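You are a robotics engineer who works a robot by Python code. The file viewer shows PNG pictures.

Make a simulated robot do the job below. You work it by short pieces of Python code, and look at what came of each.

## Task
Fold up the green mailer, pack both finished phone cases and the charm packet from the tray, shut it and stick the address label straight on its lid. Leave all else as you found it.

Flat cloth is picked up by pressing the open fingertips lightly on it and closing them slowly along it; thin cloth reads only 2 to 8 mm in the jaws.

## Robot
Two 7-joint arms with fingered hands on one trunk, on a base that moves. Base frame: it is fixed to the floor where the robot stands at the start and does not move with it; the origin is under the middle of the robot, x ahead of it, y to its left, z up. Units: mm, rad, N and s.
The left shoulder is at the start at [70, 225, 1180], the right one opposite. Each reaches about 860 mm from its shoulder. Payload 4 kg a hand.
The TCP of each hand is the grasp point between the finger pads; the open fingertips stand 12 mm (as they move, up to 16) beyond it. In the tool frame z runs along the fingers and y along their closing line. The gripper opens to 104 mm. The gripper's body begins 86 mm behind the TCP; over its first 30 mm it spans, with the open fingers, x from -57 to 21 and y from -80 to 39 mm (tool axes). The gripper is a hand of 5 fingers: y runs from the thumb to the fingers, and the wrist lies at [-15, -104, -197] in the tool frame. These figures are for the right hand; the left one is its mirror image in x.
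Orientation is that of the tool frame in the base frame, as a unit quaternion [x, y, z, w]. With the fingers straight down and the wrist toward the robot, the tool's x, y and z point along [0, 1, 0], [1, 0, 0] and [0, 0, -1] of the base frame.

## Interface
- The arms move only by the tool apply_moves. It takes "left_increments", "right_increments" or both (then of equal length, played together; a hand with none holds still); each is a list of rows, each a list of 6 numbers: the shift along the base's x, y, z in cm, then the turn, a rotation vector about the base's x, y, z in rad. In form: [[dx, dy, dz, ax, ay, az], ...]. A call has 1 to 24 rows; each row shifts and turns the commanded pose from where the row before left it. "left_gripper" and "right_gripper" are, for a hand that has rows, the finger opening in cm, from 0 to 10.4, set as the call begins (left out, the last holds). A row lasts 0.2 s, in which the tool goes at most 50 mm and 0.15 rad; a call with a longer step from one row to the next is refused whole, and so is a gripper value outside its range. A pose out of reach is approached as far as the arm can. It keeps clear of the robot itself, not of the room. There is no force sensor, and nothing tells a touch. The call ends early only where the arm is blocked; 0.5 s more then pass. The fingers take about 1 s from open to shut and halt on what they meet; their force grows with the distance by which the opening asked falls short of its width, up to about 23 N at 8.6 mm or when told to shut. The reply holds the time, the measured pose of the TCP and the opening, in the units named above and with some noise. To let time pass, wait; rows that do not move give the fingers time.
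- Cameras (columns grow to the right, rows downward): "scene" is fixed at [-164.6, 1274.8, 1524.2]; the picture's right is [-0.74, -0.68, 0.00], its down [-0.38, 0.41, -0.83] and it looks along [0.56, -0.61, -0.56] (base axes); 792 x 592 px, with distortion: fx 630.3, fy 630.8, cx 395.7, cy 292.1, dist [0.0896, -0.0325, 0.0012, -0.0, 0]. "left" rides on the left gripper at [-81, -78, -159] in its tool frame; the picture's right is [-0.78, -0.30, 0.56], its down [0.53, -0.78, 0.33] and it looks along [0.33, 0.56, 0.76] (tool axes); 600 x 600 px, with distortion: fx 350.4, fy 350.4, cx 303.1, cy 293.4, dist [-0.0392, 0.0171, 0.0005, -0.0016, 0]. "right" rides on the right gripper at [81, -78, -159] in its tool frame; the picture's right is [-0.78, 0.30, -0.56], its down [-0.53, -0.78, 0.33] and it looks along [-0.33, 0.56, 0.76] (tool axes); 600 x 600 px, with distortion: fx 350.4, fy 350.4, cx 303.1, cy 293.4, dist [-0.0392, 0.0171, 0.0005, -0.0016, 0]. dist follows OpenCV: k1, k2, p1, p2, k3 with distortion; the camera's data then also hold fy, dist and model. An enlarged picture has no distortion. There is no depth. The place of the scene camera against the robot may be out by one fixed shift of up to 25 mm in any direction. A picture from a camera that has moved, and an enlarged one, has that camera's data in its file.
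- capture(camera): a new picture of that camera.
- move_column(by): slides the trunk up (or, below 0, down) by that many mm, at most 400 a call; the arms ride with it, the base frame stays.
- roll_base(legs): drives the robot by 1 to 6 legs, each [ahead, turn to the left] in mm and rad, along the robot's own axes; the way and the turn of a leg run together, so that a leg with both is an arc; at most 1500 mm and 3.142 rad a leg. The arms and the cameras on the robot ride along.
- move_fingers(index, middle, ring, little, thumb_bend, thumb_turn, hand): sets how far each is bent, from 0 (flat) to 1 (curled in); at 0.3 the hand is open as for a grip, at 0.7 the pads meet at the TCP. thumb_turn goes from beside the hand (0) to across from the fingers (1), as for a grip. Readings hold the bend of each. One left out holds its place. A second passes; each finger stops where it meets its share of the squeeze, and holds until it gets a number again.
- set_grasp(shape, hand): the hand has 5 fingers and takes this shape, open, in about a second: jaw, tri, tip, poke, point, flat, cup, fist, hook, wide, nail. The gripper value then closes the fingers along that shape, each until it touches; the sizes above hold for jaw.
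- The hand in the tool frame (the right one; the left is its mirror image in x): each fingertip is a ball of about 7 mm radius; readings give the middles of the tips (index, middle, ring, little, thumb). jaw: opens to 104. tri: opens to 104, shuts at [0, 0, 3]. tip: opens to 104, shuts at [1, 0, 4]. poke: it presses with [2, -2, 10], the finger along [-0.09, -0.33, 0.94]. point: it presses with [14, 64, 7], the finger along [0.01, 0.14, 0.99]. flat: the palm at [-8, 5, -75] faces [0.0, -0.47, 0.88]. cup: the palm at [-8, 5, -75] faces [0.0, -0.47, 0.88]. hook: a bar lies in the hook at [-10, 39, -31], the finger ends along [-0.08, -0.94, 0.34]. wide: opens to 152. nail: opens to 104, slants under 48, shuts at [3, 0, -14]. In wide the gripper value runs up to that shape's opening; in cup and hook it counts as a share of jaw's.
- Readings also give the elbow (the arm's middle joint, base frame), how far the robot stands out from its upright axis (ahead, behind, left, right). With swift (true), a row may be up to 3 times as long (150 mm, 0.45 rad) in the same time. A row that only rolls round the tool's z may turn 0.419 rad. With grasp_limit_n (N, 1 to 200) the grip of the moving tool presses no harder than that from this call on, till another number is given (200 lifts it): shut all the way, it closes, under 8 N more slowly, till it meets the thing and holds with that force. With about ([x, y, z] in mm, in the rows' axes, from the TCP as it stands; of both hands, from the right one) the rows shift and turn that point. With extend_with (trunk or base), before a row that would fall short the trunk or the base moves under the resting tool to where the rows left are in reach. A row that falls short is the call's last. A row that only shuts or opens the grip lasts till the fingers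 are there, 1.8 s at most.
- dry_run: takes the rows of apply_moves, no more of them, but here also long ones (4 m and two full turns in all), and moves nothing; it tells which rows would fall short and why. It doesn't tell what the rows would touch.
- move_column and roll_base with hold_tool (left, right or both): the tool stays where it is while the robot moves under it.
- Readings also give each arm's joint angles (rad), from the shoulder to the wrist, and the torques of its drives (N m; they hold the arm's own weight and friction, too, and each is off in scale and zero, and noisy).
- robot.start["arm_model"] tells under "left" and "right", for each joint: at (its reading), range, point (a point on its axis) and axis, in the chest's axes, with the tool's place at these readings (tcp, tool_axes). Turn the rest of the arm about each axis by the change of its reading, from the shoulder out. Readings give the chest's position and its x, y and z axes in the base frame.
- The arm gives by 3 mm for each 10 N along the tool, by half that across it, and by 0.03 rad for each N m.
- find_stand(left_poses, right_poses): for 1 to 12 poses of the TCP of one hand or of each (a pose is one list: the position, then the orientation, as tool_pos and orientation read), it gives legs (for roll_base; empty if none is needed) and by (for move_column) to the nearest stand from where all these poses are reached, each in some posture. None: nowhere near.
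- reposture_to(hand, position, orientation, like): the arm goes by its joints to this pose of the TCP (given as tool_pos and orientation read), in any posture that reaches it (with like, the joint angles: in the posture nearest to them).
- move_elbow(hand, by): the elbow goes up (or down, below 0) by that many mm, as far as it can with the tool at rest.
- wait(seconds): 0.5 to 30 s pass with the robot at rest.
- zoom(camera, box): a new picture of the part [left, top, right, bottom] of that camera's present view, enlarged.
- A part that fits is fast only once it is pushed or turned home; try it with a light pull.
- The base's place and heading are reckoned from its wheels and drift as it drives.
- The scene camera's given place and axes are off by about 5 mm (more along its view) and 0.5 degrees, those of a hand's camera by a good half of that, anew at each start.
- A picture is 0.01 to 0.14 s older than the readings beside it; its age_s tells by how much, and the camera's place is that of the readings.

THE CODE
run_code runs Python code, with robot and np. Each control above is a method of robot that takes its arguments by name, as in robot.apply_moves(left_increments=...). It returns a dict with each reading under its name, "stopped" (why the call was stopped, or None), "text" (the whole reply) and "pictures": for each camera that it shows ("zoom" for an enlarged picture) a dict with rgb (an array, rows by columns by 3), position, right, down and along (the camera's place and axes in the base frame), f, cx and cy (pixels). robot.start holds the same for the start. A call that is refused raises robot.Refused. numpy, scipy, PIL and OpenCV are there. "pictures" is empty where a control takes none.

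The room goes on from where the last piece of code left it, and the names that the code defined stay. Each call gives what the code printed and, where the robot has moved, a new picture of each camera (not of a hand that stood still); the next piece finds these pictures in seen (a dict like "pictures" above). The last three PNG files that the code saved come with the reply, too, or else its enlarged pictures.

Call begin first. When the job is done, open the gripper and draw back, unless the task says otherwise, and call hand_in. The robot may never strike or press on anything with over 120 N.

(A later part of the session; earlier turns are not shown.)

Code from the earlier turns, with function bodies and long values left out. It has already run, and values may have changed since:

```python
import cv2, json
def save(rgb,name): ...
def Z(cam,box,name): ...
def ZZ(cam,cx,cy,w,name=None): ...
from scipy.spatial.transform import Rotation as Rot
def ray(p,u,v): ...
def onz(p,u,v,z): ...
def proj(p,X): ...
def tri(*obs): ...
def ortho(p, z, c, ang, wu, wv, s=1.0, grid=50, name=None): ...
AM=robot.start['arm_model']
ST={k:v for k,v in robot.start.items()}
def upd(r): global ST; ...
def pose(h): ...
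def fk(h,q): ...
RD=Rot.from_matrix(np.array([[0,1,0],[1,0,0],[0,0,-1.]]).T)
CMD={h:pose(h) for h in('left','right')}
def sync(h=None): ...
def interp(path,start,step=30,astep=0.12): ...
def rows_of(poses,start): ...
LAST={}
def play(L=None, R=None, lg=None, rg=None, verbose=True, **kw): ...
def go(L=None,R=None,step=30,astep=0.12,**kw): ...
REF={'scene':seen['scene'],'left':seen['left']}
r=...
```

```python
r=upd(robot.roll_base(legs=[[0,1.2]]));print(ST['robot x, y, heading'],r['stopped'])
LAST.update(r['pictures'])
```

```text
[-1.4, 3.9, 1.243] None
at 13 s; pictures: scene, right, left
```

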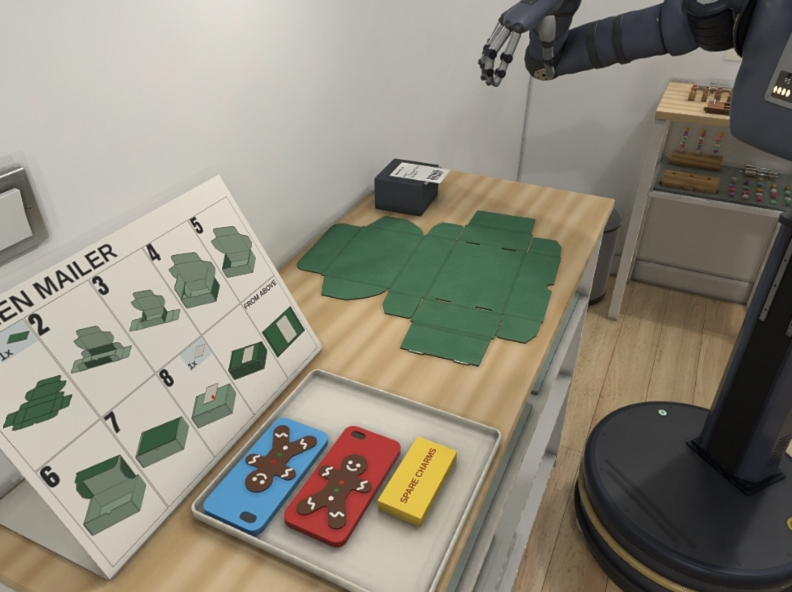

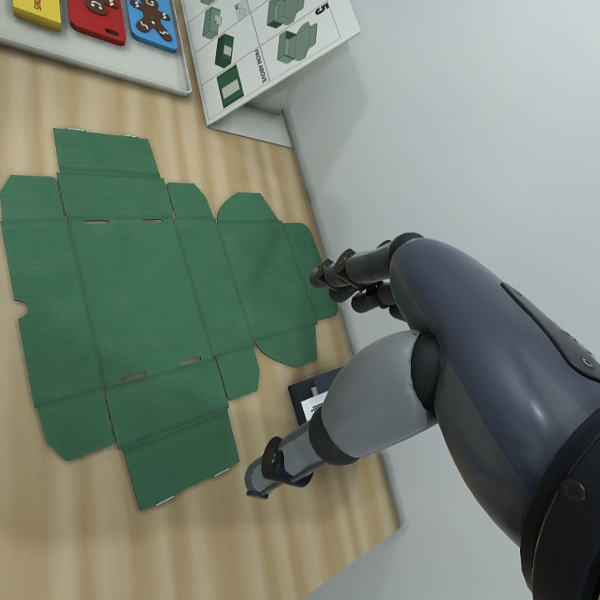

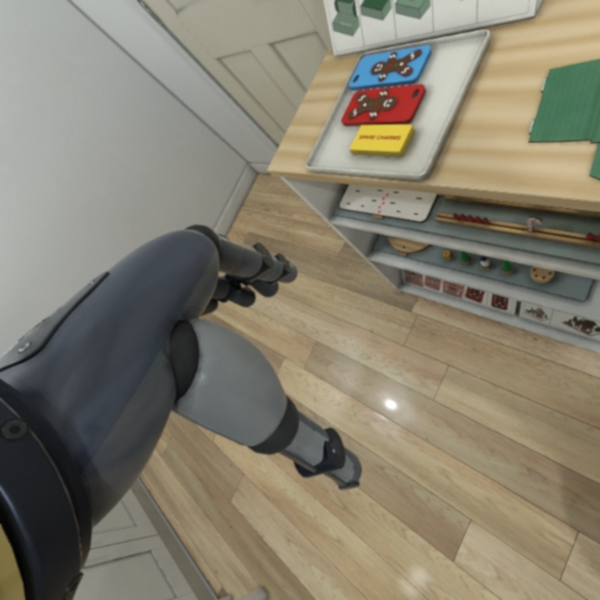

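```python
p=seen['left']
for uv in[(135,480),(205,590),(255,175),(225,230),(255,595),(400,290),(598,350)]: print(uv,onz(p,*uv,0))
```

```text
(135, 480) [-1838.1  1599.6     0. ]
(205, 590) [-1582.6   862.5     0. ]
(255, 175) [ -22.7 2551.8    0. ]
(225, 230) [-436.1 2429.2    0. ]
(255, 595) [-1337.2   703.5     0. ]
(400, 290) [ -25.7 1141.2    0. ]
(598, 350) [207.5 494.9   0. ]
at 13 s; pictures: none, as the robot has not moved
```

```python
r=upd(robot.roll_base(legs=[[0,np.radians(116)-1.243-0.03]]));print(ST['robot x, y, heading'],r['stopped'])
r=upd(robot.roll_base(legs=[[288,0]]));print(ST['robot x, y, heading'],r['stopped'])
hd=ST['robot x, y, heading'][2]
r=upd(robot.roll_base(legs=[[0,(np.radians(21.5)-hd)/1.03]]));print(ST['robot x, y, heading'],r['stopped'])
sync();print(r['text'])
```

```text
[-0.8, -0.6, 2.031] None
[-129.8, 257.6, 2.035] None
[-128.5, 255.1, 0.354] None
t: 22.3
left_tool_pos: [171.8, 690.9, 1201.8]
left_orientation: [0.571, 0.821, 0.003, 0.0]
left_opening: 103.7
left_shape: jaw
left_bend: [0.3, 0.3, 0.3, 0.3, 0.3, 0.97]
left_fingertips: [[-5.4, 57.7, 2.9], [11.1, 58.8, 3.9], [28.0, 60.6, -0.2], [42.4, 56.5, -19.2], [0.2, -59.2, 2.3]]
left_joint angles: [0.831, 0.969, -0.147, 2.306, 1.147, -2.004, 0.74]
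left_joint torques: [7.67, 9.29, 6.51, -0.04, -0.35, 0.85, -0.02]
left_elbow: [-87.2, 798.6, 1167.2]
right_tool_pos: [379.3, 125.3, 1201.3]
right_orientation: [0.572, 0.82, 0.002, 0.0]
right_opening: 103.8
right_shape: jaw
right_bend: [0.3, 0.3, 0.3, 0.3, 0.3, 0.97]
right_fingertips: [[5.8, 58.3, 3.0], [-11.0, 58.7, 3.6], [-28.3, 59.4, -0.4], [-42.6, 56.9, -19.5], [0.6, -58.1, 2.8]]
right_joint angles: [0.826, 0.974, -0.147, 2.313, -1.99, 1.995, -2.393]
right_joint torques: [12.42, 5.26, 4.42, -0.21, -0.37, -0.63, -0.02]
right_elbow: [249.8, -129.2, 1169.4]
trunk travel left (down, up): [-775.0, 165.0]
robot x, y, heading: [-128.5, 255.1, 0.354]
stands out: [507.0, 270.0, 577.0, 578.0]
chest position: [-128.7, 258.9, 1280.0]
chest axes: [[0.9385, 0.3452, -0.0001], [-0.3452, 0.9385, -0.0002], [0.0001, 0.0002, 1.0]]
at 22 s; pictures: scene, right, left
```

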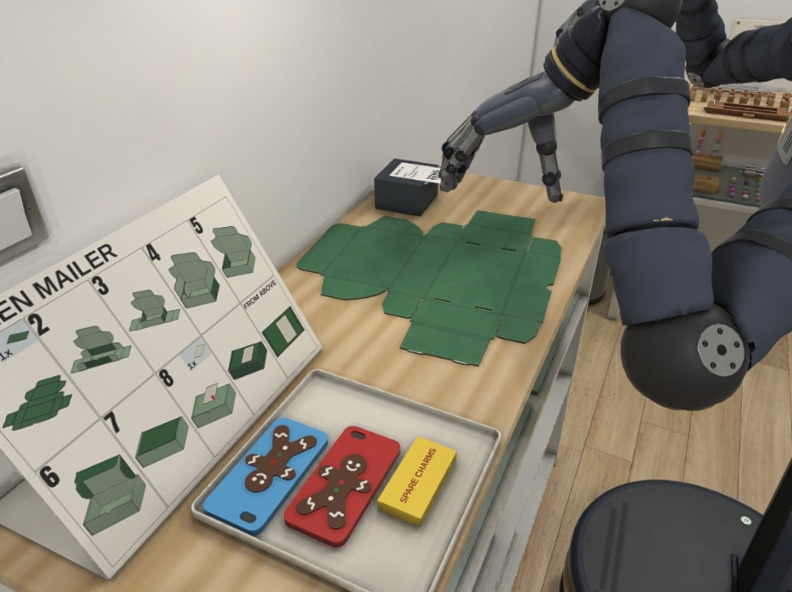

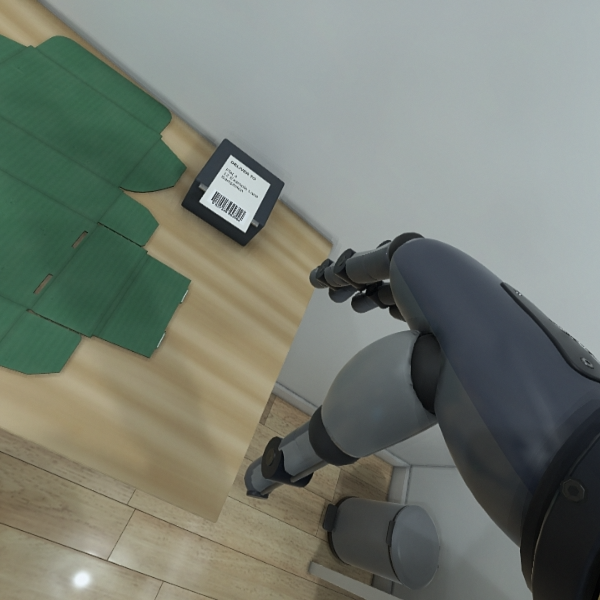

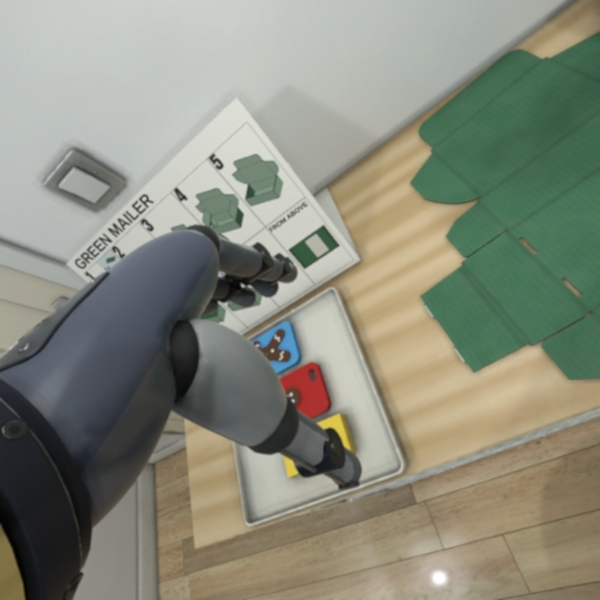

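```python
WA=np.radians(22.6);WO=np.array([385.,452,0]);RW=Rot.from_euler('z',WA)
def toB(p): return RW.apply(np.array(p,float))+WO
def toW(p): return RW.inv().apply(np.array(p,float)-WO)
def ori(yaw=0,pitch=0,roll=0):
    # in W; pitch>0: fingers swing forward; roll about the heading axis (roll>0: fingers swing to the left)
    return Rot.from_euler('z',yaw,degrees=True)*Rot.from_euler('x',roll,degrees=True)*Rot.from_euler('y',-pitch,degrees=True)*RD
def P(p,R,tip=(0,0,0)):
    return (toB(np.array(p,float)-R.apply(np.array(tip,float))),RW*R)
def poseW(h):
    p,R=pose(h);return toW(p),RW.inv()*R
def cmdW(h):
    p,R=CMD[h];return toW(p),RW.inv()*R
def tipsW(h):
    p,R=poseW(h);return p+R.apply(np.array(ST[h+'_fingertips']))
_play=play
def play(L=None,R=None,lg=None,rg=None,verbose=True,**kw):
    n=max(len(L or []),len(R or []))
    seq={}
    for h,s in(('left',L),('right',R)):
        if s: seq[h]=list(s)+[s[-1]]*(n-len(s))
    r=None
    for i in range(0,n,24):
        a=dict(kw)
        for h in seq: a[h+'_increments']=rows_of(seq[h][i:i+24],CMD[h])
        if i==0:
            if lg is not None: a['left_gripper']=lg/10
            if rg is not None: a['right_gripper']=rg/10
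        r=upd(robot.apply_moves(**a));LAST.update(r.get('pictures',{}))
        for h in seq: CMD[h]=seq[h][min(i+24,n)-1]
        extra=[l for l in r['text'].split('\n') if not l.startswith(('t:','left_','right_','trunk tr','robot x','stands out','chest','at ','left joints allow','right joints allow'))]
        if extra: print('TEXT:',extra)
        big=any(np.linalg.norm(pose(h)[0]-CMD[h][0])>15 for h in seq)
        if r.get('stopped') or big or any('short' in l for l in extra):
            for h in seq:
                print(h,'short by',RW.inv().apply(pose(h)[0]-CMD[h][0]));sync(h)
            raise RuntimeError('move fell short/stopped')
    if verbose:
        for h in seq:
            p,Rr=pose(h);print(h,'at',toW(p),'err',RW.inv().apply(p-CMD[h][0]),'deg',RW.inv().apply(np.degrees((Rr*CMD[h][1].inv()).as_rotvec())),'open',ST[h+'_opening'],'q',[round(x,2) for x in ST[h+'_joint angles']])
    return r
print(poseW('left')[0],poseW('right')[0],toW(ST['chest position']))
for h in('left','right'): upd(robot.move_elbow(hand=h,by=150))
CAL=[]
def grab(h):
    r=upd(robot.capture(camera=h));CAL.append((h,r['pictures'][h],pose(h)));return r['pictures'][h]
go(L=P([0,220,1150],ori(-20)),R=P([0,-220,1150],ori(20)),step=45)
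grab('left');grab('right');
```

```text
[-105.   302.5 1201.8] [-130.8 -299.4 1201.3] [-548.5   19.1 1280. ]
left at [   0.4  220.4 1147.1] err [ 0.4  0.4 -2.9] deg [ 0.2  0.1 -0.2] open 103.7 q [1.76, 1.06, -1.59, 1.98, 1.33, -1.15, 0.68]
right at [   0.1 -220.2 1148.5] err [ 0.1 -0.2 -1.5] deg [ 0.1 -0.1  0.1] open 103.8 q [1.76, 1.02, -1.6, 1.9, -1.76, 1.1, -2.59]
at 29 s; pictures: scene, right, left
```

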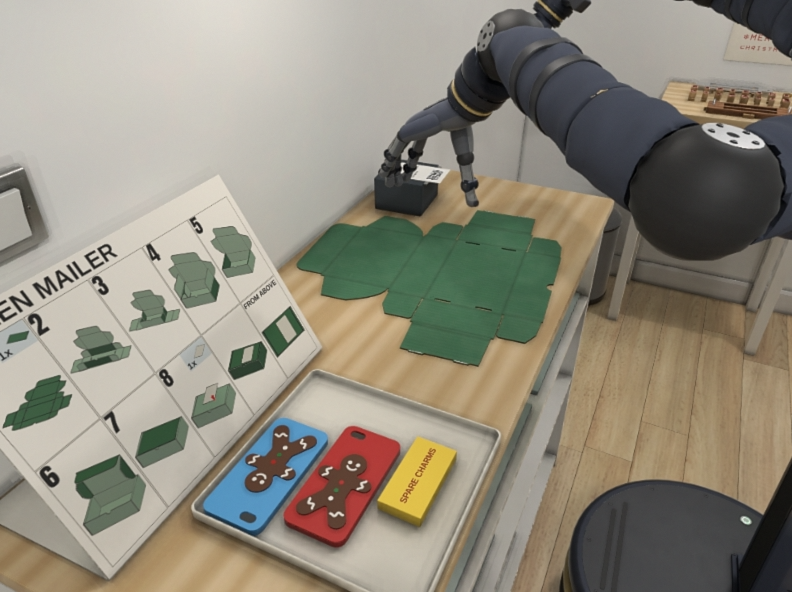

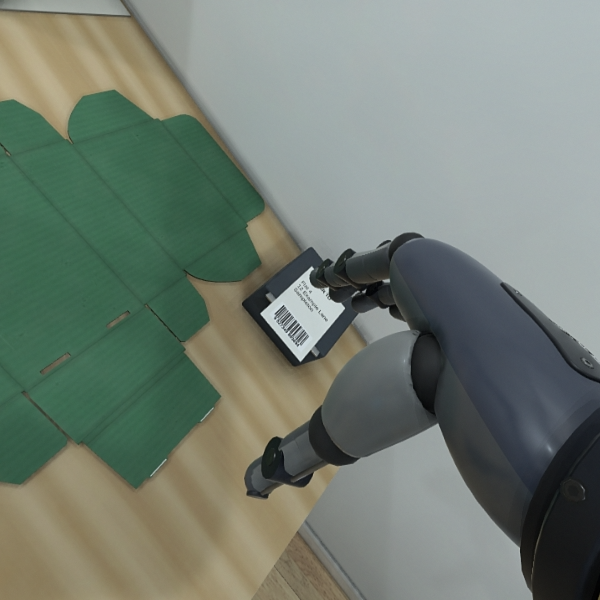

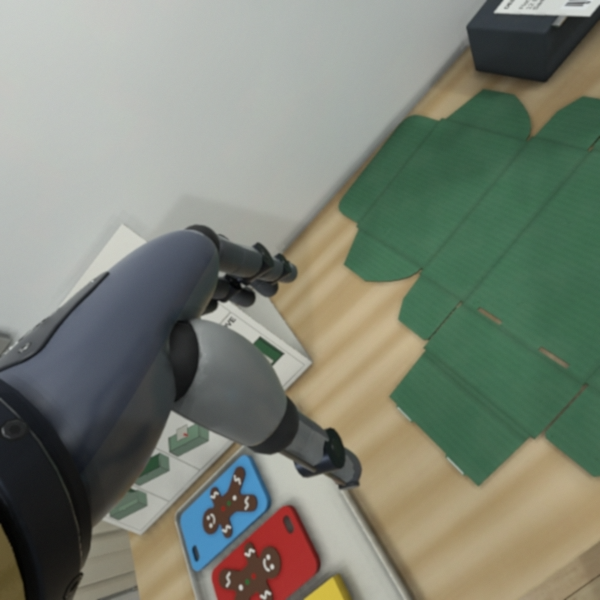

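```python
for (x,y,z,yaw,pit) in[(-40,220,1150,60,-10),(-60,200,1060,75,0),(-130,190,1050,35,0),(-80,190,1130,20,-20)]:
    go(L=P([x,y,z],ori(-yaw,pit)),R=P([x,-y,z],ori(yaw,pit)),step=45)
    upd(robot.wait(seconds=0.5))
    grab('left');grab('right')
ims=[ortho(p,900,WO[:2]+RW.apply([80,0,0])[:2],WA,560,600,0.6,50) for h,p,_ in CAL]
save(np.vstack([np.hstack(ims[0::2]),np.hstack(ims[1::2])]),'a.png')
```

```text
TEXT: ['right hand out of reach, approached as far as the arm can: row 4 (row 4: joint 7 at its end (1 is at the shoulder); short by 6.0 mm and 0.122 rad)']
left short by [13.  -0.8 -1.6]
right short by [20.5  0.1 -1.4]
Traceback (most recent call last):
  File "code14", line 3, in <module>
    go(L=P([x,y,z],ori(-yaw,pit)),R=P([x,-y,z],ori(yaw,pit)),step=45)
    ~~^^^^^^^^^^^^^^^^^^^^^^^^^^^^^^^^^^^^^^^^^^^^^^^^^^^^^^^^^^^^^^^
  File "code8", line 45, in go
    return play(f(L,'left'),f(R,'right'),**kw)
  File "code13", line 37, in play
    raise RuntimeError('move fell short/stopped')
RuntimeError: move fell short/stopped
at 31 s; pictures: scene, right, left
```

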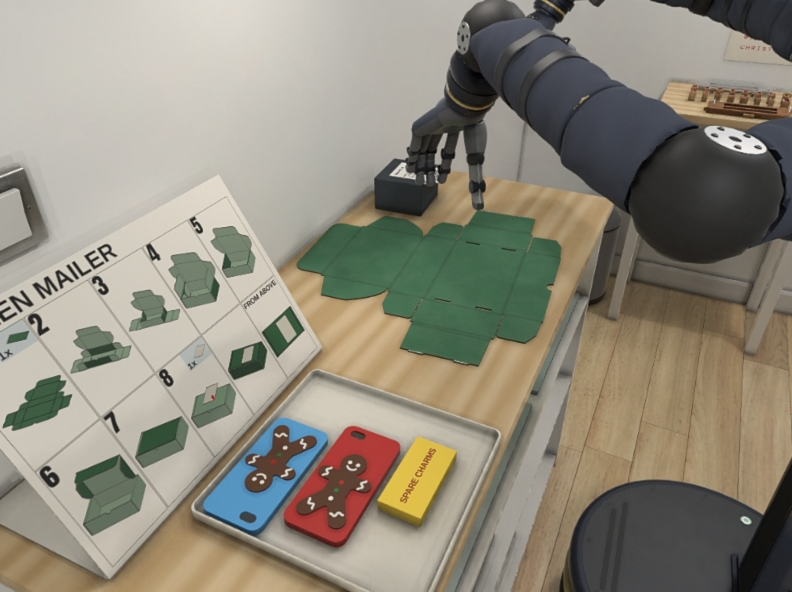

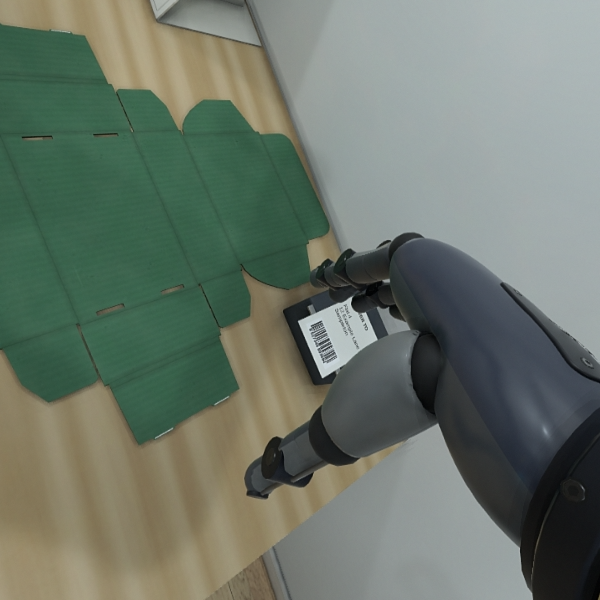

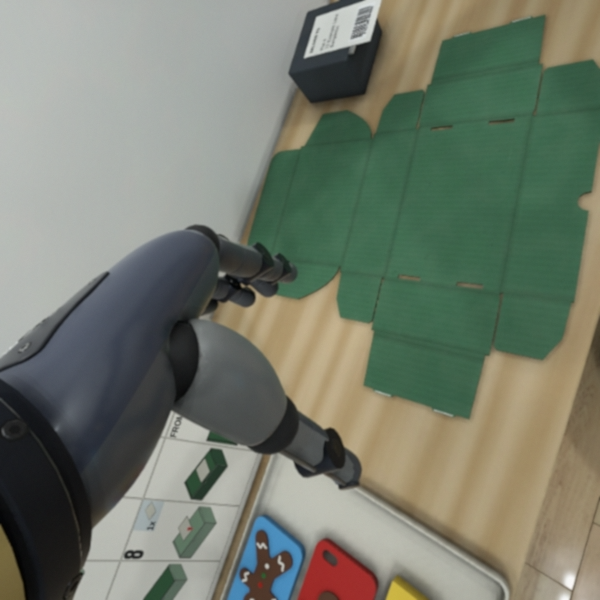

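```python
grab('left');grab('right')
go(L=P([-60,260,1200],ori(-20)),R=P([-60,-260,1200],ori(20)),step=45)
q=list(ST['right_joint angles']);q[4]+=np.pi;q[5]*=-1;q[6]+=np.pi
p,R=P([-60,-260,1200],ori(20))
r=upd(robot.reposture_to(hand='right',position=list(p),orientation=list(R.as_quat()),like=q));sync('right')
print(ST['right_joint angles'],ST['left_joint angles'],poseW('right')[0])
```

```text
left at [ -59.3  260.4 1200.2] err [0.7 0.4 0.2] deg [-0.2  0.1  0.3] open 103.7 q [1.89, 1.26, -1.52, 2.14, 1.48, -1.28, 0.62]
right at [ -60.6 -259.3 1200.8] err [-0.6  0.7  0.8] deg [-0.2  0.   0.4] open 103.8 q [1.75, 1.21, -1.4, 2.04, -1.64, 1.27, -2.66]
[1.721, 1.204, -1.346, 2.04, 1.496, -1.297, 0.482] [1.888, 1.257, -1.518, 2.133, 1.484, -1.278, 0.618] [ -61.  -260.5 1200.4]
at 37 s; pictures: scene, right, left
```

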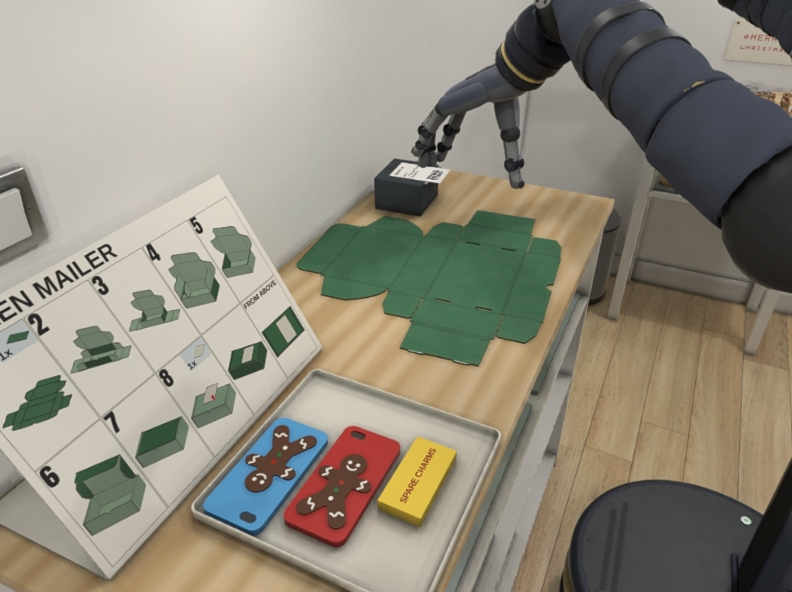

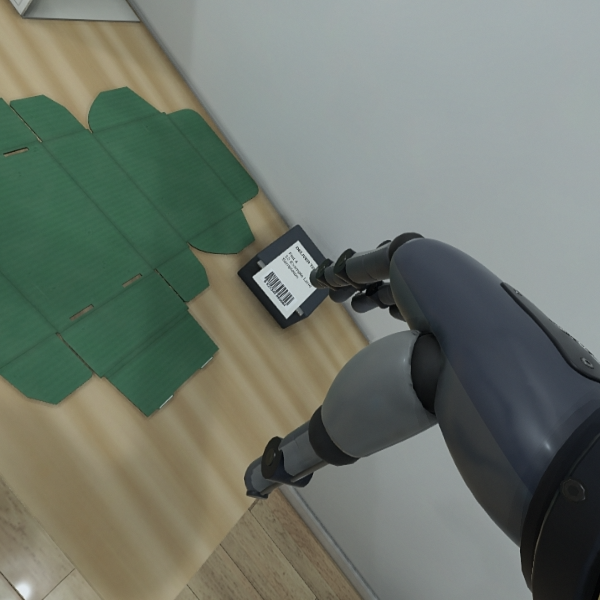

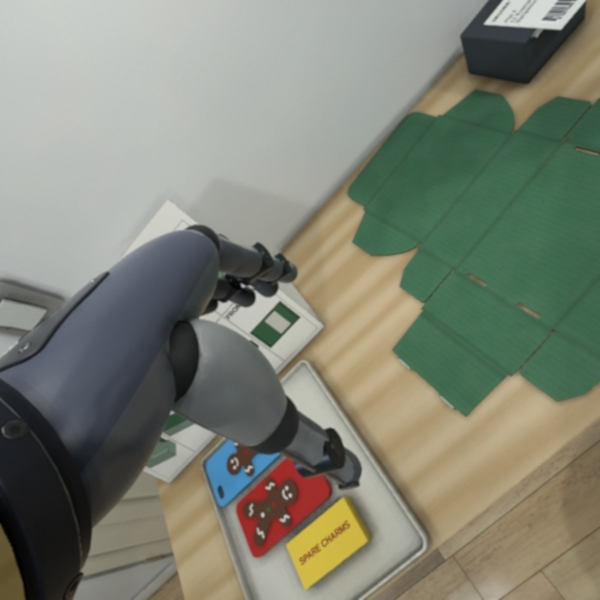

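```python
for (x,y,z,yaw,pit) in[(-20,220,1150,70,-10),(-20,200,1050,85,0),(-130,190,1030,35,0),(-80,190,1130,20,-20)]:
    go(L=P([x,y,z],ori(-yaw,pit)),R=P([x,-y,z],ori(yaw,pit)),step=45)
    upd(robot.wait(seconds=0.5))
    grab('left');grab('right')
ims=[ortho(p,900,WO[:2]+RW.apply([80,0,0])[:2],WA,560,600,0.5,50) for h,p,_ in CAL]
save(np.vstack([np.hstack(ims[0::2]),np.hstack(ims[1::2])]),'a.png')
```

```text
left at [ -19.6  220.9 1149.7] err [ 0.4  0.9 -0.3] deg [-0.1 -0.1 -0.1] open 103.7 q [1.72, 0.97, -1.52, 1.71, 1.88, -1.3, -0.44]
right at [ -19.5 -219.4 1148.8] err [ 0.5  0.6 -1.2] deg [ 0.2 -0.2  0.1] open 103.8 q [1.58, 0.89, -1.33, 1.61, 1.83, -1.41, -0.54]
left at [ -19.8  199.2 1051.5] err [ 0.2 -0.8  1.5] deg [-0.2  0.   0.3] open 103.7 q [1.43, 0.98, -1.49, 1.66, 1.98, -1.09, -0.89]
right at [ -18.1 -200.7 1049.2] err [ 1.9 -0.7 -0.8] deg [ 0.4  0.4 -0.2] open 103.8 q [1.31, 0.89, -1.29, 1.55, 1.93, -1.24, -0.96]
left at [-129.1  190.9 1029.8] err [ 0.9  0.9 -0.2] deg [-0.2 -0.1  0.2] open 103.7 q [1.42, 1.25, -1.63, 2.4, 0.96, -0.95, 0.75]
right at [-128.6 -189.4 1030.9] err [1.4 0.6 0.9] deg [0.2 0.1 0.1] open 103.8 q [1.26, 1.24, -1.44, 2.32, 1.08, -0.94, 0.54]
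left at [ -79.1  190.1 1130.3] err [0.9 0.1 0.3] deg [ 0.2 -0.   0.2] open 103.7 q [1.72, 0.94, -1.54, 2.03, 1.51, -1.46, 0.8]
right at [ -79.9 -188.7 1129.1] err [ 0.1  1.3 -0.9] deg [ 0.2 -0.2 -0.1] open 103.8 q [1.56, 0.9, -1.35, 1.96, 1.46, -1.54, 0.67]
at 47 s; pictures: scene, right, left, a.png
```

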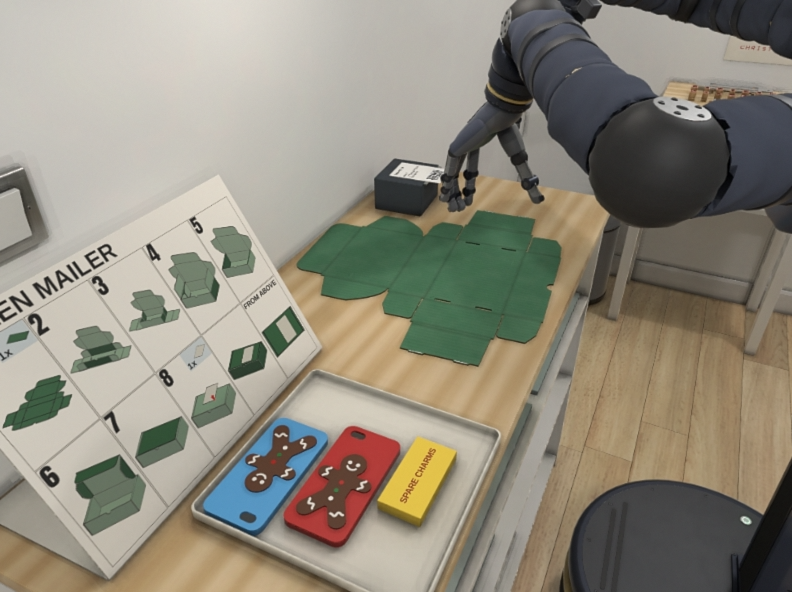

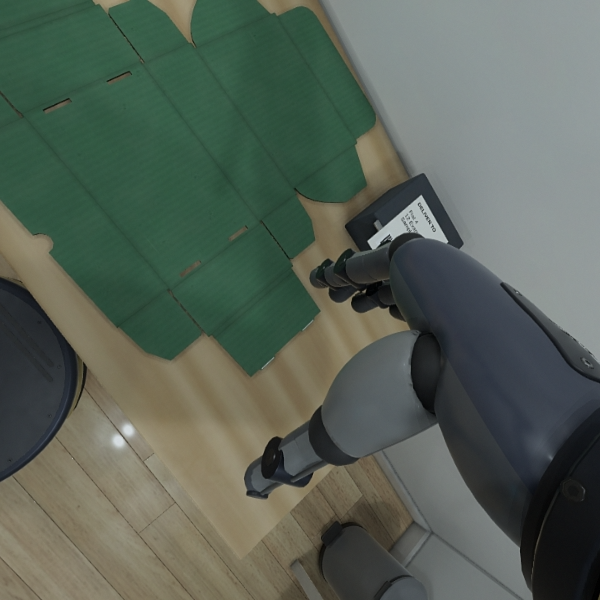

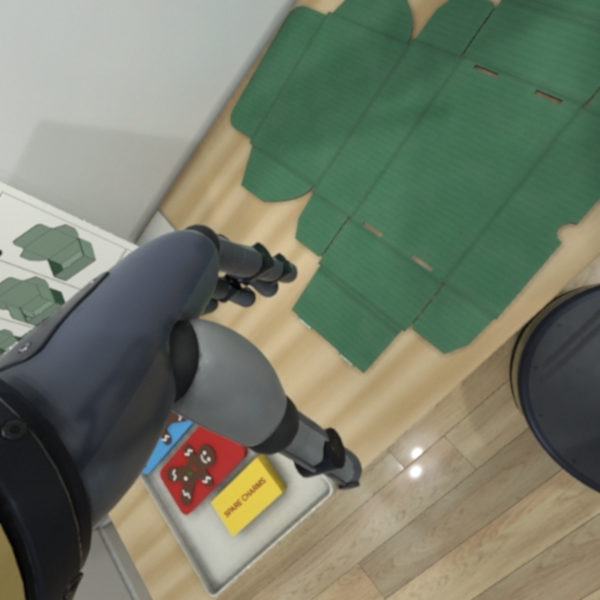

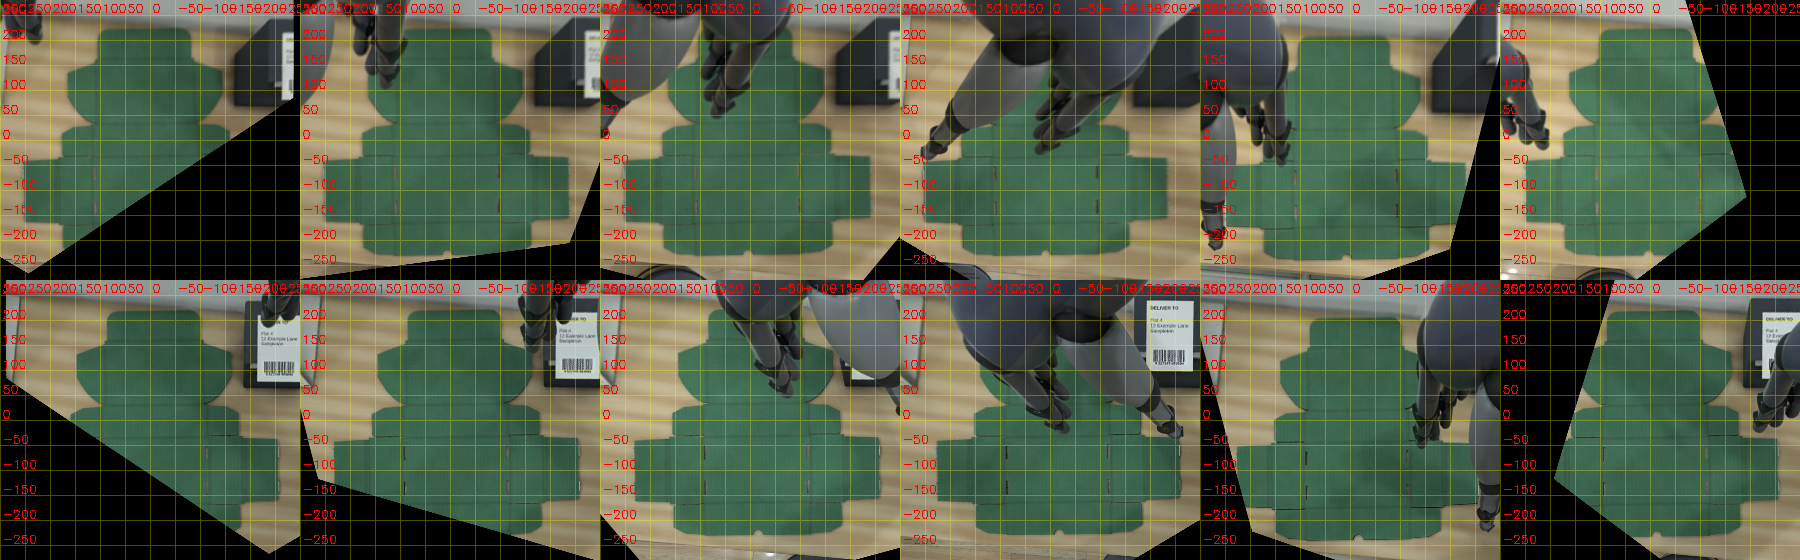

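```python
from scipy.optimize import least_squares
from scipy.ndimage import map_coordinates, gaussian_filter
def green(rgb):
    f=rgb.astype(float)+1; return gaussian_filter((f[...,1]-f[...,0])/(f.sum(-1)),0.6)
# segments: (axis, value, lo, hi, outward sign) for the left half; mirrored for the right
SEG=[('x',-136,20,100,-1),('y',174,-112,-82,1),('x',-69,180,182,-1),('x',-64,195,245,-1),('x',64,195,245,1),('y',253,-15,15,1),('y',175,78,105,1),('y',163,200,232,1),('y',99,278,305,1),('x',330,5,70,1)]
SEG.pop(2)
def segpts(vals):
    pts=[];nr=[]
    for (ax,_,lo,hi,sg),v in zip(SEG,vals):
        for t in np.linspace(lo,hi,5):
            for m in(1,-1):
                if ax=='x': pts.append([v,m*t]);nr.append([sg,0])
                else: pts.append([t,m*v]);nr.append([0,m*sg])
    return np.array(pts,float),np.array(nr,float)
def adj(p,d):
    # d: shift (camera axes) and rotation (camera axes, mrad)
    M=np.array([p['right'],p['down'],p['along']],float).T
    q=dict(p);q['position']=np.array(p['position'])+M@d[:3]
    M2=M@Rot.from_rotvec(np.array(d[3:6])/1000).as_matrix()
    q['right'],q['down'],q['along']=M2.T;return q
views=[(h,p) for h,p,_ in CAL]+[('scene',REF['blank']),('scene',REF['scene'])]
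G=[green(p['rgb']) for h,p in views]
nS=len(SEG)
def unpack(x): return x[:4],{'left':x[4:10],'right':x[10:16],'scene':x[16:22]},x[22:22+nS],x[22+nS:].reshape(-1,6)
def world(b,pts):
    c,s=np.cos(b[2]/1000),np.sin(b[2]/1000)
    return toB(np.c_[b[0]+c*pts[:,0]-s*pts[:,1],b[1]+s*pts[:,0]+c*pts[:,1],np.full(len(pts),b[3])])
def match(x,rng):
    b,cams,vals,per=unpack(x);pts,nr=segpts(vals);obs=[]
    for i,(h,p) in enumerate(views):
        q=adj(p,cams[h]+per[i]);ts=np.linspace(-rng,rng,int(rng*8)+1);o=[]
        H,W=G[i].shape
        for k in range(len(pts)):
            uv=proj(q,world(b,pts[k]+ts[:,None]*nr[k]))
            if uv.min()<3 or uv[:,0].max()>W-4 or uv[:,1].max()>H-4: continue
            g=map_coordinates(G[i],[uv[:,1],uv[:,0]],order=1)
            if g[0]<0.1 or g[-1]>-0.03: continue
            lum=map_coordinates(p['rgb'][...,1].astype(float),[uv[:,1],uv[:,0]],order=1)
            rr=map_coordinates(p['rgb'][...,0].astype(float),[uv[:,1],uv[:,0]],order=1)
            dd=lum-rr;th=(dd[0]+dd[-1])/2;j=np.argmax(dd<th)
            if j==0: continue
            fr=(dd[j-1]-th)/(dd[j-1]-dd[j]);o.append((k,*(uv[j-1]+fr*(uv[j]-uv[j-1]))))
        obs.append(np.array(o).reshape(-1,3))
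    return obs
def rays(p,uv):
    f=p['f'];fy=p.get('fy',f);K=np.array([[f,0,p['cx']],[0,fy,p['cy']],[0,0,1.]])
    D=np.array(p['dist'],float) if p.get('dist') is not None else np.zeros(5)
    return cv2.undistortPoints(np.array(uv,float).reshape(-1,1,2),K,D)[:,0,:]
def resid(x,obs,XY):
    b,cams,vals,per=unpack(x);pts,nr=segpts(vals);out=[]
    Pw=world(b,pts);Nw=world(b,pts+nr)-Pw
    for i,(h,p) in enumerate(views):
        if len(obs[i])==0: continue
        q=adj(p,cams[h]+per[i]);k=obs[i][:,0].astype(int)
        d=q['along']+XY[i][:,:1]*q['right']+XY[i][:,1:]*q['down']
        X=q['position']+d*((b[3]-q['position'][2])/d[:,2])[:,None]
        out.append(((X-Pw[k])*Nw[k]).sum(1)/0.7)
    out+= [x[4:7]/3,x[7:10]/5,x[10:13]/3,x[13:16]/5,x[16:19]/30,x[19:22]/20,(per/np.array([.5,.5,.5,1.5,1.5,1.5])).ravel()]
    return np.concatenate(out)
x=np.r_[-15,-3,0,890,np.zeros(18),[s[1] for s in SEG],np.zeros(6*len(views))]
x[16:19]=np.array([REF['scene'][k] for k in('right','down','along')])@toB([-15,-3,-10])-np.array([REF['scene'][k] for k in('right','down','along')])@toB([0,0,0])
for rng in(14,8,4,3):
    obs=match(x,rng);XY=[rays(p,o[:,1:]) if len(o) else None for (h,p),o in zip(views,obs)]
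    sol=least_squares(resid,x,args=(obs,XY),loss='soft_l1',max_nfev=15);x=sol.x
    print(rng,[len(o) for o in obs],np.std(sol.fun),x[:4])
b,cams,vals,per=unpack(x);print(cams);print([(s[0],round(v,1)) for s,v in zip(SEG,vals)]);print(per)
```

```text
14 [35, 22, 56, 25, 74, 27, 55, 17, 44, 24, 40, 15, 84, 83] 0.7302790653352281 [-16.5  -3.2   7.1 888.5]
8 [49, 26, 73, 32, 78, 32, 58, 22, 57, 27, 48, 23, 86, 85] 0.5761393557123831 [-10.1  -2.1  16.6 882.5]
4 [46, 21, 55, 24, 55, 13, 38, 12, 41, 16, 44, 23, 87, 42] 0.5883036969088672 [444.3   5.5  16.5 882.9]
3 [7, 4, 13, 5, 15, 5, 17, 6, 16, 6, 8, 4, 39, 18] 0.5155492564652622 [444.7 -44.   14.  880.8]
{'left': array([ 1.6,  1.5,  1.1,  2. ,  4. , -1.3]), 'right': array([-2.4, -1.9,  1.5,  2.2, -1.1,  1.4]), 'scene': array([ 17.7,  13.9,   2.2,  -4.1,   3.5, -26.6])}
[('x', np.float64(-598.6)), ('y', np.float64(174.2)), ('x', np.float64(-526.1)), ('x', np.float64(-397.4)), ('y', np.float64(253.3)), ('y', np.float64(174.1)), ('y', np.float64(160.3)), ('y', np.float64(97.0)), ('x', np.float64(-134.0))]
[[-0.1 -0.1  0.1  0.3 -0.4 -0. ]
 [ 0.1 -0.2  0.2  0.7  0.8  0.1]
 [ 0.1  0.  -0.2 -0.1  0.8 -0. ]
 [-0.1  0.1 -0.1 -0.4 -0.6  0.2]
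 [ 0.1 -0.  -0.1  0.5  0.5  1.2]
 [ 0.   0.  -0.   0.1  0.  -0.1]
 [ 0.   0.1  0.3 -0.4 -0.   0. ]
 [-0.  -0.   0.  -0.   0.   0.1]
 [-0.3 -0.1  0.   0.4 -1.  -1.2]
 [ 0.  -0.  -0.   0.1 -0.  -0.2]
 [ 0.1  0.1 -0.1 -0.4  0.4 -0.1]
 [-0.1  0.1 -0.  -0.3 -0.3  0.1]
 [-0.   0.   0.  -0.1 -0.3 -0.1]
 [ 0.  -0.  -0.   0.1  0.3  0. ]]
at 47 s; pictures: none, as the robot has not moved
```

```python
_resid=resid
def resid2(x,obs,XY): return np.r_[_resid(x,obs,XY),(x[24]+x[25])*10]
G=[g-(0.025 if h=='right' else 0) for g,(h,p) in zip(G,views)]
x=np.r_[-20,-3,16,883,np.zeros(18),[s[1] for s in SEG],np.zeros(6*len(views))]
x[16:22]=[17.7,13.9,2.2,-4.1,3.5,-26.6]
for rng in(12,8,4,3):
    obs=match(x,rng);XY=[rays(p,o[:,1:]) if len(o) else None for (h,p),o in zip(views,obs)]
    sol=least_squares(resid2,x,args=(obs,XY),loss='soft_l1',max_nfev=15);x=sol.x
    print(rng,[len(o) for o in obs],np.std(sol.fun),x[:4])
b,cams,vals,per=unpack(x);print(cams);print([(s[0],round(v,1)) for s,v in zip(SEG,vals)]);print(np.abs(per).max(0))
c0=toB([b[0]+80,b[1],0])
ortho(adj(REF['blank'],cams['scene']),b[3],c0[:2],WA+b[2]/1000,560,560,2,50,'a.png')
ortho(adj(views[5][1],cams['right']+per[5]),b[3],c0[:2],WA+b[2]/1000,560,560,2,50,'b.png');
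```

```text
12 [44, 52, 64, 66, 76, 76, 56, 60, 57, 61, 41, 48, 74, 65] 1.081741754936483 [-17.3  -2.8  14.8 885.4]
8 [49, 51, 73, 66, 78, 80, 57, 61, 56, 61, 49, 50, 86, 78] 0.597095615500683 [-18.3  -2.5  13.  884.5]
4 [44, 52, 58, 66, 57, 81, 38, 59, 44, 58, 46, 55, 88, 39] 0.5197079035839096 [-18.7  -2.3  16.4 882.8]
3 [26, 49, 31, 62, 31, 63, 34, 41, 27, 52, 30, 54, 89, 19] 0.4400937263712612 [-18.8  -2.2  16.5 882.4]
{'left': array([ 3.1,  1.1, -0.2,  0.1,  2.3, -2.5]), 'right': array([-3.1, -1.3,  1.7,  3.6, -1. , -1.5]), 'scene': array([ 33.4,  24.8,  -3.1,   3.4, -12. ,  -8.4])}
[('x', np.float64(-136.5)), ('y', np.float64(174.3)), ('x', np.float64(-64.4)), ('x', np.float64(64.4)), ('y', np.float64(253.4)), ('y', np.float64(174.2)), ('y', np.float64(160.4)), ('y', np.float64(97.1)), ('x', np.float64(332.3))]
[0.4 0.2 0.5 0.9 2.6 1.8]
at 47 s; pictures: a.png, b.png
```

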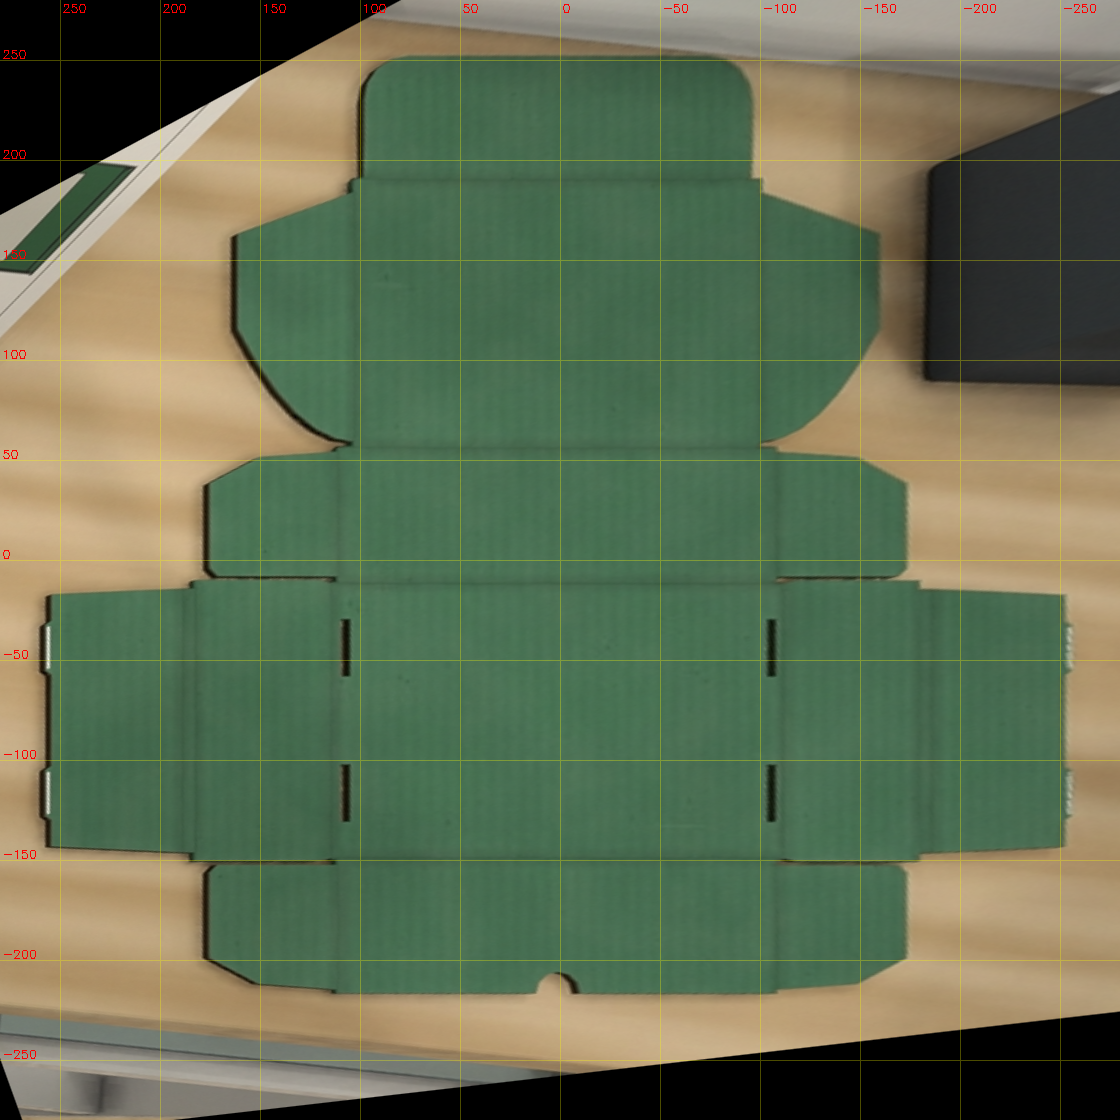

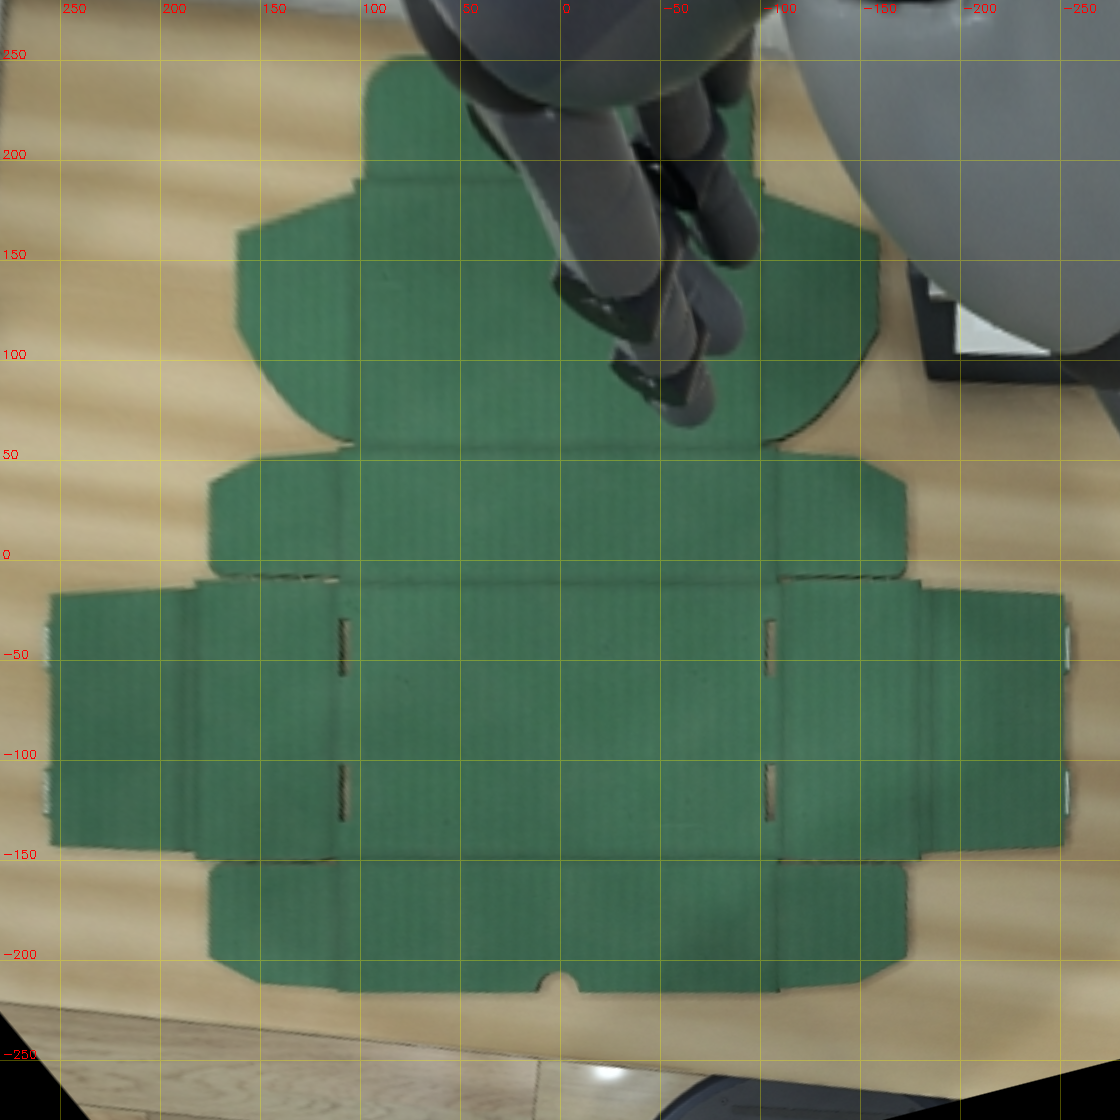

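```python
CAMS={k:v.copy() for k,v in cams.items()}
WO=toB([b[0],b[1],0]);WO[2]=880.;WA=WA+b[2]/1000;RW=Rot.from_euler('z',WA)
def cal(p,h):
    # calibrated camera, in the work frame
    q=adj(p,CAMS[h]);q['position']=toW(q['position'])
    for k in('right','down','along'): q[k]=RW.inv().apply(q[k])
    return q
def cap(h,name=None):
    r=upd(robot.capture(camera=h));p=cal(r['pictures'][h],h)
    if name: save(p['rgb'],name)
    return p
def zm(h,cx,cy,w,name=None):
    W,H=(792,592) if h=='scene' else (600,600);w=min(w,W);hh=w*H/W
    cx=np.clip(cx,w/2,W-w/2);cy=np.clip(cy,hh/2,H-hh/2)
    return cal(ZZ(h,cx,cy,w,name),h)
def look(h,X,size,name=None):
    p=cap(h);u,v=proj(p,X)[0];d=(np.array(X)-p['position'])@p['along']
    return zm(h,u,v,max(100 if h!='scene' else 132,size*p['f']/d),name)
print(WO,np.degrees(WA),toW(ST['chest position']))
go(L=P([-40,200,300],ori(-60,20)),R=P([-40,-120,250],ori(0,0)),step=45)
FT={}
for bd in np.arange(0,1.01,0.1):
    r=upd(robot.move_fingers(index=bd,middle=bd,ring=bd,little=bd,thumb_bend=0,thumb_turn=0,hand='right'))
    FT[round(bd,1)]=np.array(ST['right_fingertips']);print(round(bd,1),ST['right_bend'],ST['right_fingertips'])
for sh in['poke','point','hook','flat','fist','tip','nail']:
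    r=upd(robot.set_grasp(shape=sh,hand='right'));print(sh,ST['right_opening'],ST['right_bend'],ST['right_fingertips'])
for g in[60,48,40,30,20,10,0,30]:
    go(R=CMD['right'],rg=g,verbose=False);print(g,ST['right_opening'],ST['right_bend'],ST['right_fingertips'])
look('left',poseW('right')[0]+[0,0,30],200,'a.png');
```

```text
[368.5 442.8 880. ] 23.547602203376684 [-527.6   29.1  406. ]
left at [-38.3 199.2 300.5] err [ 1.7 -0.8  0.5] deg [0.1 0.2 0.3] open 103.7 q [1.49, 1.34, -1.33, 2.1, 1.91, -0.76, -0.32]
right at [ -38.8 -119.5  249.3] err [ 1.2  0.5 -0.7] deg [ 0.3 -0.4  0.1] open 103.8 q [1.53, 0.77, -1.38, 2.17, 1.01, -1.54, 1.3]
0.0 [0.11, 0.07, 0.0, 0.07, 0.11, 0.73] [[10.5, 84.7, -12.8], [-9.5, 97.2, -13.2], [-32.4, 97.5, -23.9], [-50.7, 72.5, -31.9], [40.8, -76.5, -12.7]]
0.1 [0.1, 0.1, 0.1, 0.12, 0.05, 0.45] [[9.9, 85.9, -13.3], [-9.5, 92.9, -7.6], [-31.4, 87.4, -14.4], [-49.0, 68.0, -28.3], [79.4, -71.1, -39.4]]
0.2 [0.2, 0.2, 0.2, 0.18, 0.0, 0.13] [[8.3, 71.6, -4.3], [-10.6, 76.3, 0.3], [-28.2, 73.6, -5.1], [-45.7, 65.4, -24.2], [104.0, -52.3, -79.5]]
0.3 [0.31, 0.3, 0.3, 0.29, 0.03, 0.0] [[5.7, 55.9, 4.2], [-11.4, 58.7, 3.5], [-28.4, 60.6, -0.6], [-43.8, 57.5, -18.9], [107.2, -45.5, -89.6]]
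0.4 [0.3, 0.4, 0.39, 0.39, 0.03, 0.0] [[6.0, 58.1, 3.0], [-10.7, 45.6, 4.0], [-28.7, 48.6, -0.4], [-43.5, 48.1, -14.9], [107.2, -45.5, -89.6]]
0.5 [0.41, 0.5, 0.5, 0.41, 0.03, 0.0] [[6.6, 43.5, 5.6], [-11.8, 33.8, 4.2], [-27.3, 34.1, 0.9], [-44.4, 45.2, -13.9], [107.2, -45.5, -89.6]]
0.6 [0.6, 0.6, 0.6, 0.46, 0.03, 0.0] [[6.4, 20.3, 4.3], [-11.0, 20.2, 3.9], [-27.7, 20.5, 0.0], [-45.0, 39.2, -10.5], [107.2, -45.5, -89.6]]
0.7 [0.7, 0.7, 0.7, 0.59, 0.03, 0.0] [[5.9, 7.5, 3.9], [-10.9, 7.1, 4.0], [-27.9, 8.2, -0.4], [-40.7, 21.6, -8.9], [107.2, -45.5, -89.6]]
0.8 [0.77, 0.79, 0.79, 0.6, 0.03, 0.0] [[5.2, -7.9, -7.8], [-9.6, -9.0, -13.3], [-25.1, -11.4, -17.0], [-40.3, 18.1, -9.5], [107.2, -45.5, -89.6]]
0.9 [0.84, 0.88, 0.88, 0.66, 0.03, 0.0] [[3.7, -16.3, -23.4], [-8.6, -15.9, -34.4], [-23.4, -18.7, -38.4], [-41.4, 10.8, -10.1], [107.2, -45.5, -89.6]]
1.0 [0.91, 0.98, 0.97, 0.71, 0.03, 0.0] [[4.6, -17.1, -40.5], [-9.2, -10.5, -53.4], [-23.7, -14.9, -59.3], [-39.8, 3.6, -11.5], [107.2, -45.5, -89.6]]
poke 0.3 [0.66, 0.9, 0.93, 0.91, 1.0, 0.94] [[0.2, 5.9, 5.4], [-9.1, -3.0, -42.3], [-24.8, -6.6, -52.7], [-39.5, -8.6, -54.1], [11.3, -0.6, -38.3]]
point 0.3 [0.27, 0.97, 0.97, 0.95, 0.99, 0.58] [[12.9, 62.4, 2.3], [-8.9, -7.8, -51.9], [-24.7, -9.9, -58.3], [-37.2, -9.7, -59.8], [19.3, 34.1, -27.3]]
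hook 39.9 [0.58, 0.51, 0.54, 0.62, 0.76, 0.17] [[8.0, 33.2, -16.8], [-10.0, 38.6, -8.8], [-28.4, 33.8, -13.9], [-46.9, 24.9, -28.3], [48.6, 49.2, -42.6]]
flat 96.0 [0.02, 0.04, 0.04, 0.11, 0.32, 0.06] [[11.3, 95.0, -23.0], [-10.8, 100.3, -14.3], [-32.3, 92.7, -18.5], [-54.0, 69.8, -31.1], [41.8, 55.9, -47.0]]
fist 0.0 [0.97, 0.99, 0.97, 0.96, 0.89, 0.64] [[5.7, -5.4, -53.6], [-8.9, -8.8, -56.7], [-25.4, -9.9, -58.3], [-36.1, -9.7, -60.0], [20.7, 22.3, -19.6]]
tip 95.0 [0.33, 0.93, 0.96, 0.97, 0.34, 0.97] [[0.8, 54.1, 4.3], [-8.5, -3.9, -47.0], [-24.9, -8.4, -57.0], [-35.6, -8.7, -63.4], [1.1, -55.7, 2.6]]
nail 94.2 [0.33, 0.93, 0.95, 0.96, 0.34, 0.97] [[0.0, 53.9, 3.7], [-9.3, -3.9, -46.9], [-25.1, -7.0, -56.4], [-35.2, -8.1, -62.2], [0.4, -60.0, 0.5]]
60 59.8 [0.51, 0.93, 0.95, 0.96, 0.38, 1.0] [[0.3, 37.2, -4.3], [-9.5, -3.9, -48.7], [-25.1, -7.0, -56.4], [-35.2, -8.1, -62.2], [0.0, -37.5, -6.3]]
48 48.4 [0.59, 0.93, 0.95, 0.96, 0.38, 1.0] [[1.8, 32.2, -13.4], [-9.2, -4.5, -46.8], [-25.6, -7.1, -55.0], [-35.2, -8.1, -62.2], [1.2, -32.1, -14.9]]
40 40.8 [0.66, 0.93, 0.95, 0.96, 0.43, 1.0] [[1.4, 26.2, -14.0], [-8.0, -3.8, -48.2], [-24.1, -7.0, -56.0], [-35.2, -8.1, -62.2], [1.2, -26.6, -14.3]]
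30 29.7 [0.71, 0.93, 0.95, 0.96, 0.5, 1.0] [[2.1, 21.3, -14.7], [-7.8, -3.9, -47.4], [-24.5, -6.8, -55.4], [-35.2, -8.1, -62.2], [2.4, -22.5, -14.6]]
20 19.2 [0.72, 0.93, 0.95, 0.96, 0.5, 1.0] [[2.9, 16.3, -14.6], [-9.0, -4.5, -46.6], [-24.5, -6.8, -55.4], [-35.2, -8.1, -62.2], [2.1, -17.5, -15.6]]
10 9.3 [0.74, 0.93, 0.95, 0.96, 0.5, 1.0] [[2.9, 11.4, -14.2], [-9.0, -4.5, -46.6], [-24.5, -6.8, -55.4], [-37.5, -8.4, -61.6], [2.5, -11.9, -15.5]]
0 0.0 [0.76, 0.93, 0.95, 0.96, 0.52, 1.0] [[3.9, 5.3, -13.0], [-9.0, -4.5, -46.6], [-24.8, -6.9, -55.6], [-36.0, -7.7, -62.1], [3.1, -7.1, -13.8]]
30 28.7 [0.7, 0.93, 0.95, 0.96, 0.5, 1.0] [[2.2, 21.7, -12.8], [-8.3, -4.3, -47.2], [-24.8, -6.9, -55.6], [-36.0, -7.7, -62.1], [2.2, -22.5, -15.5]]
at 80 s; pictures: scene, right, left, a.png
```

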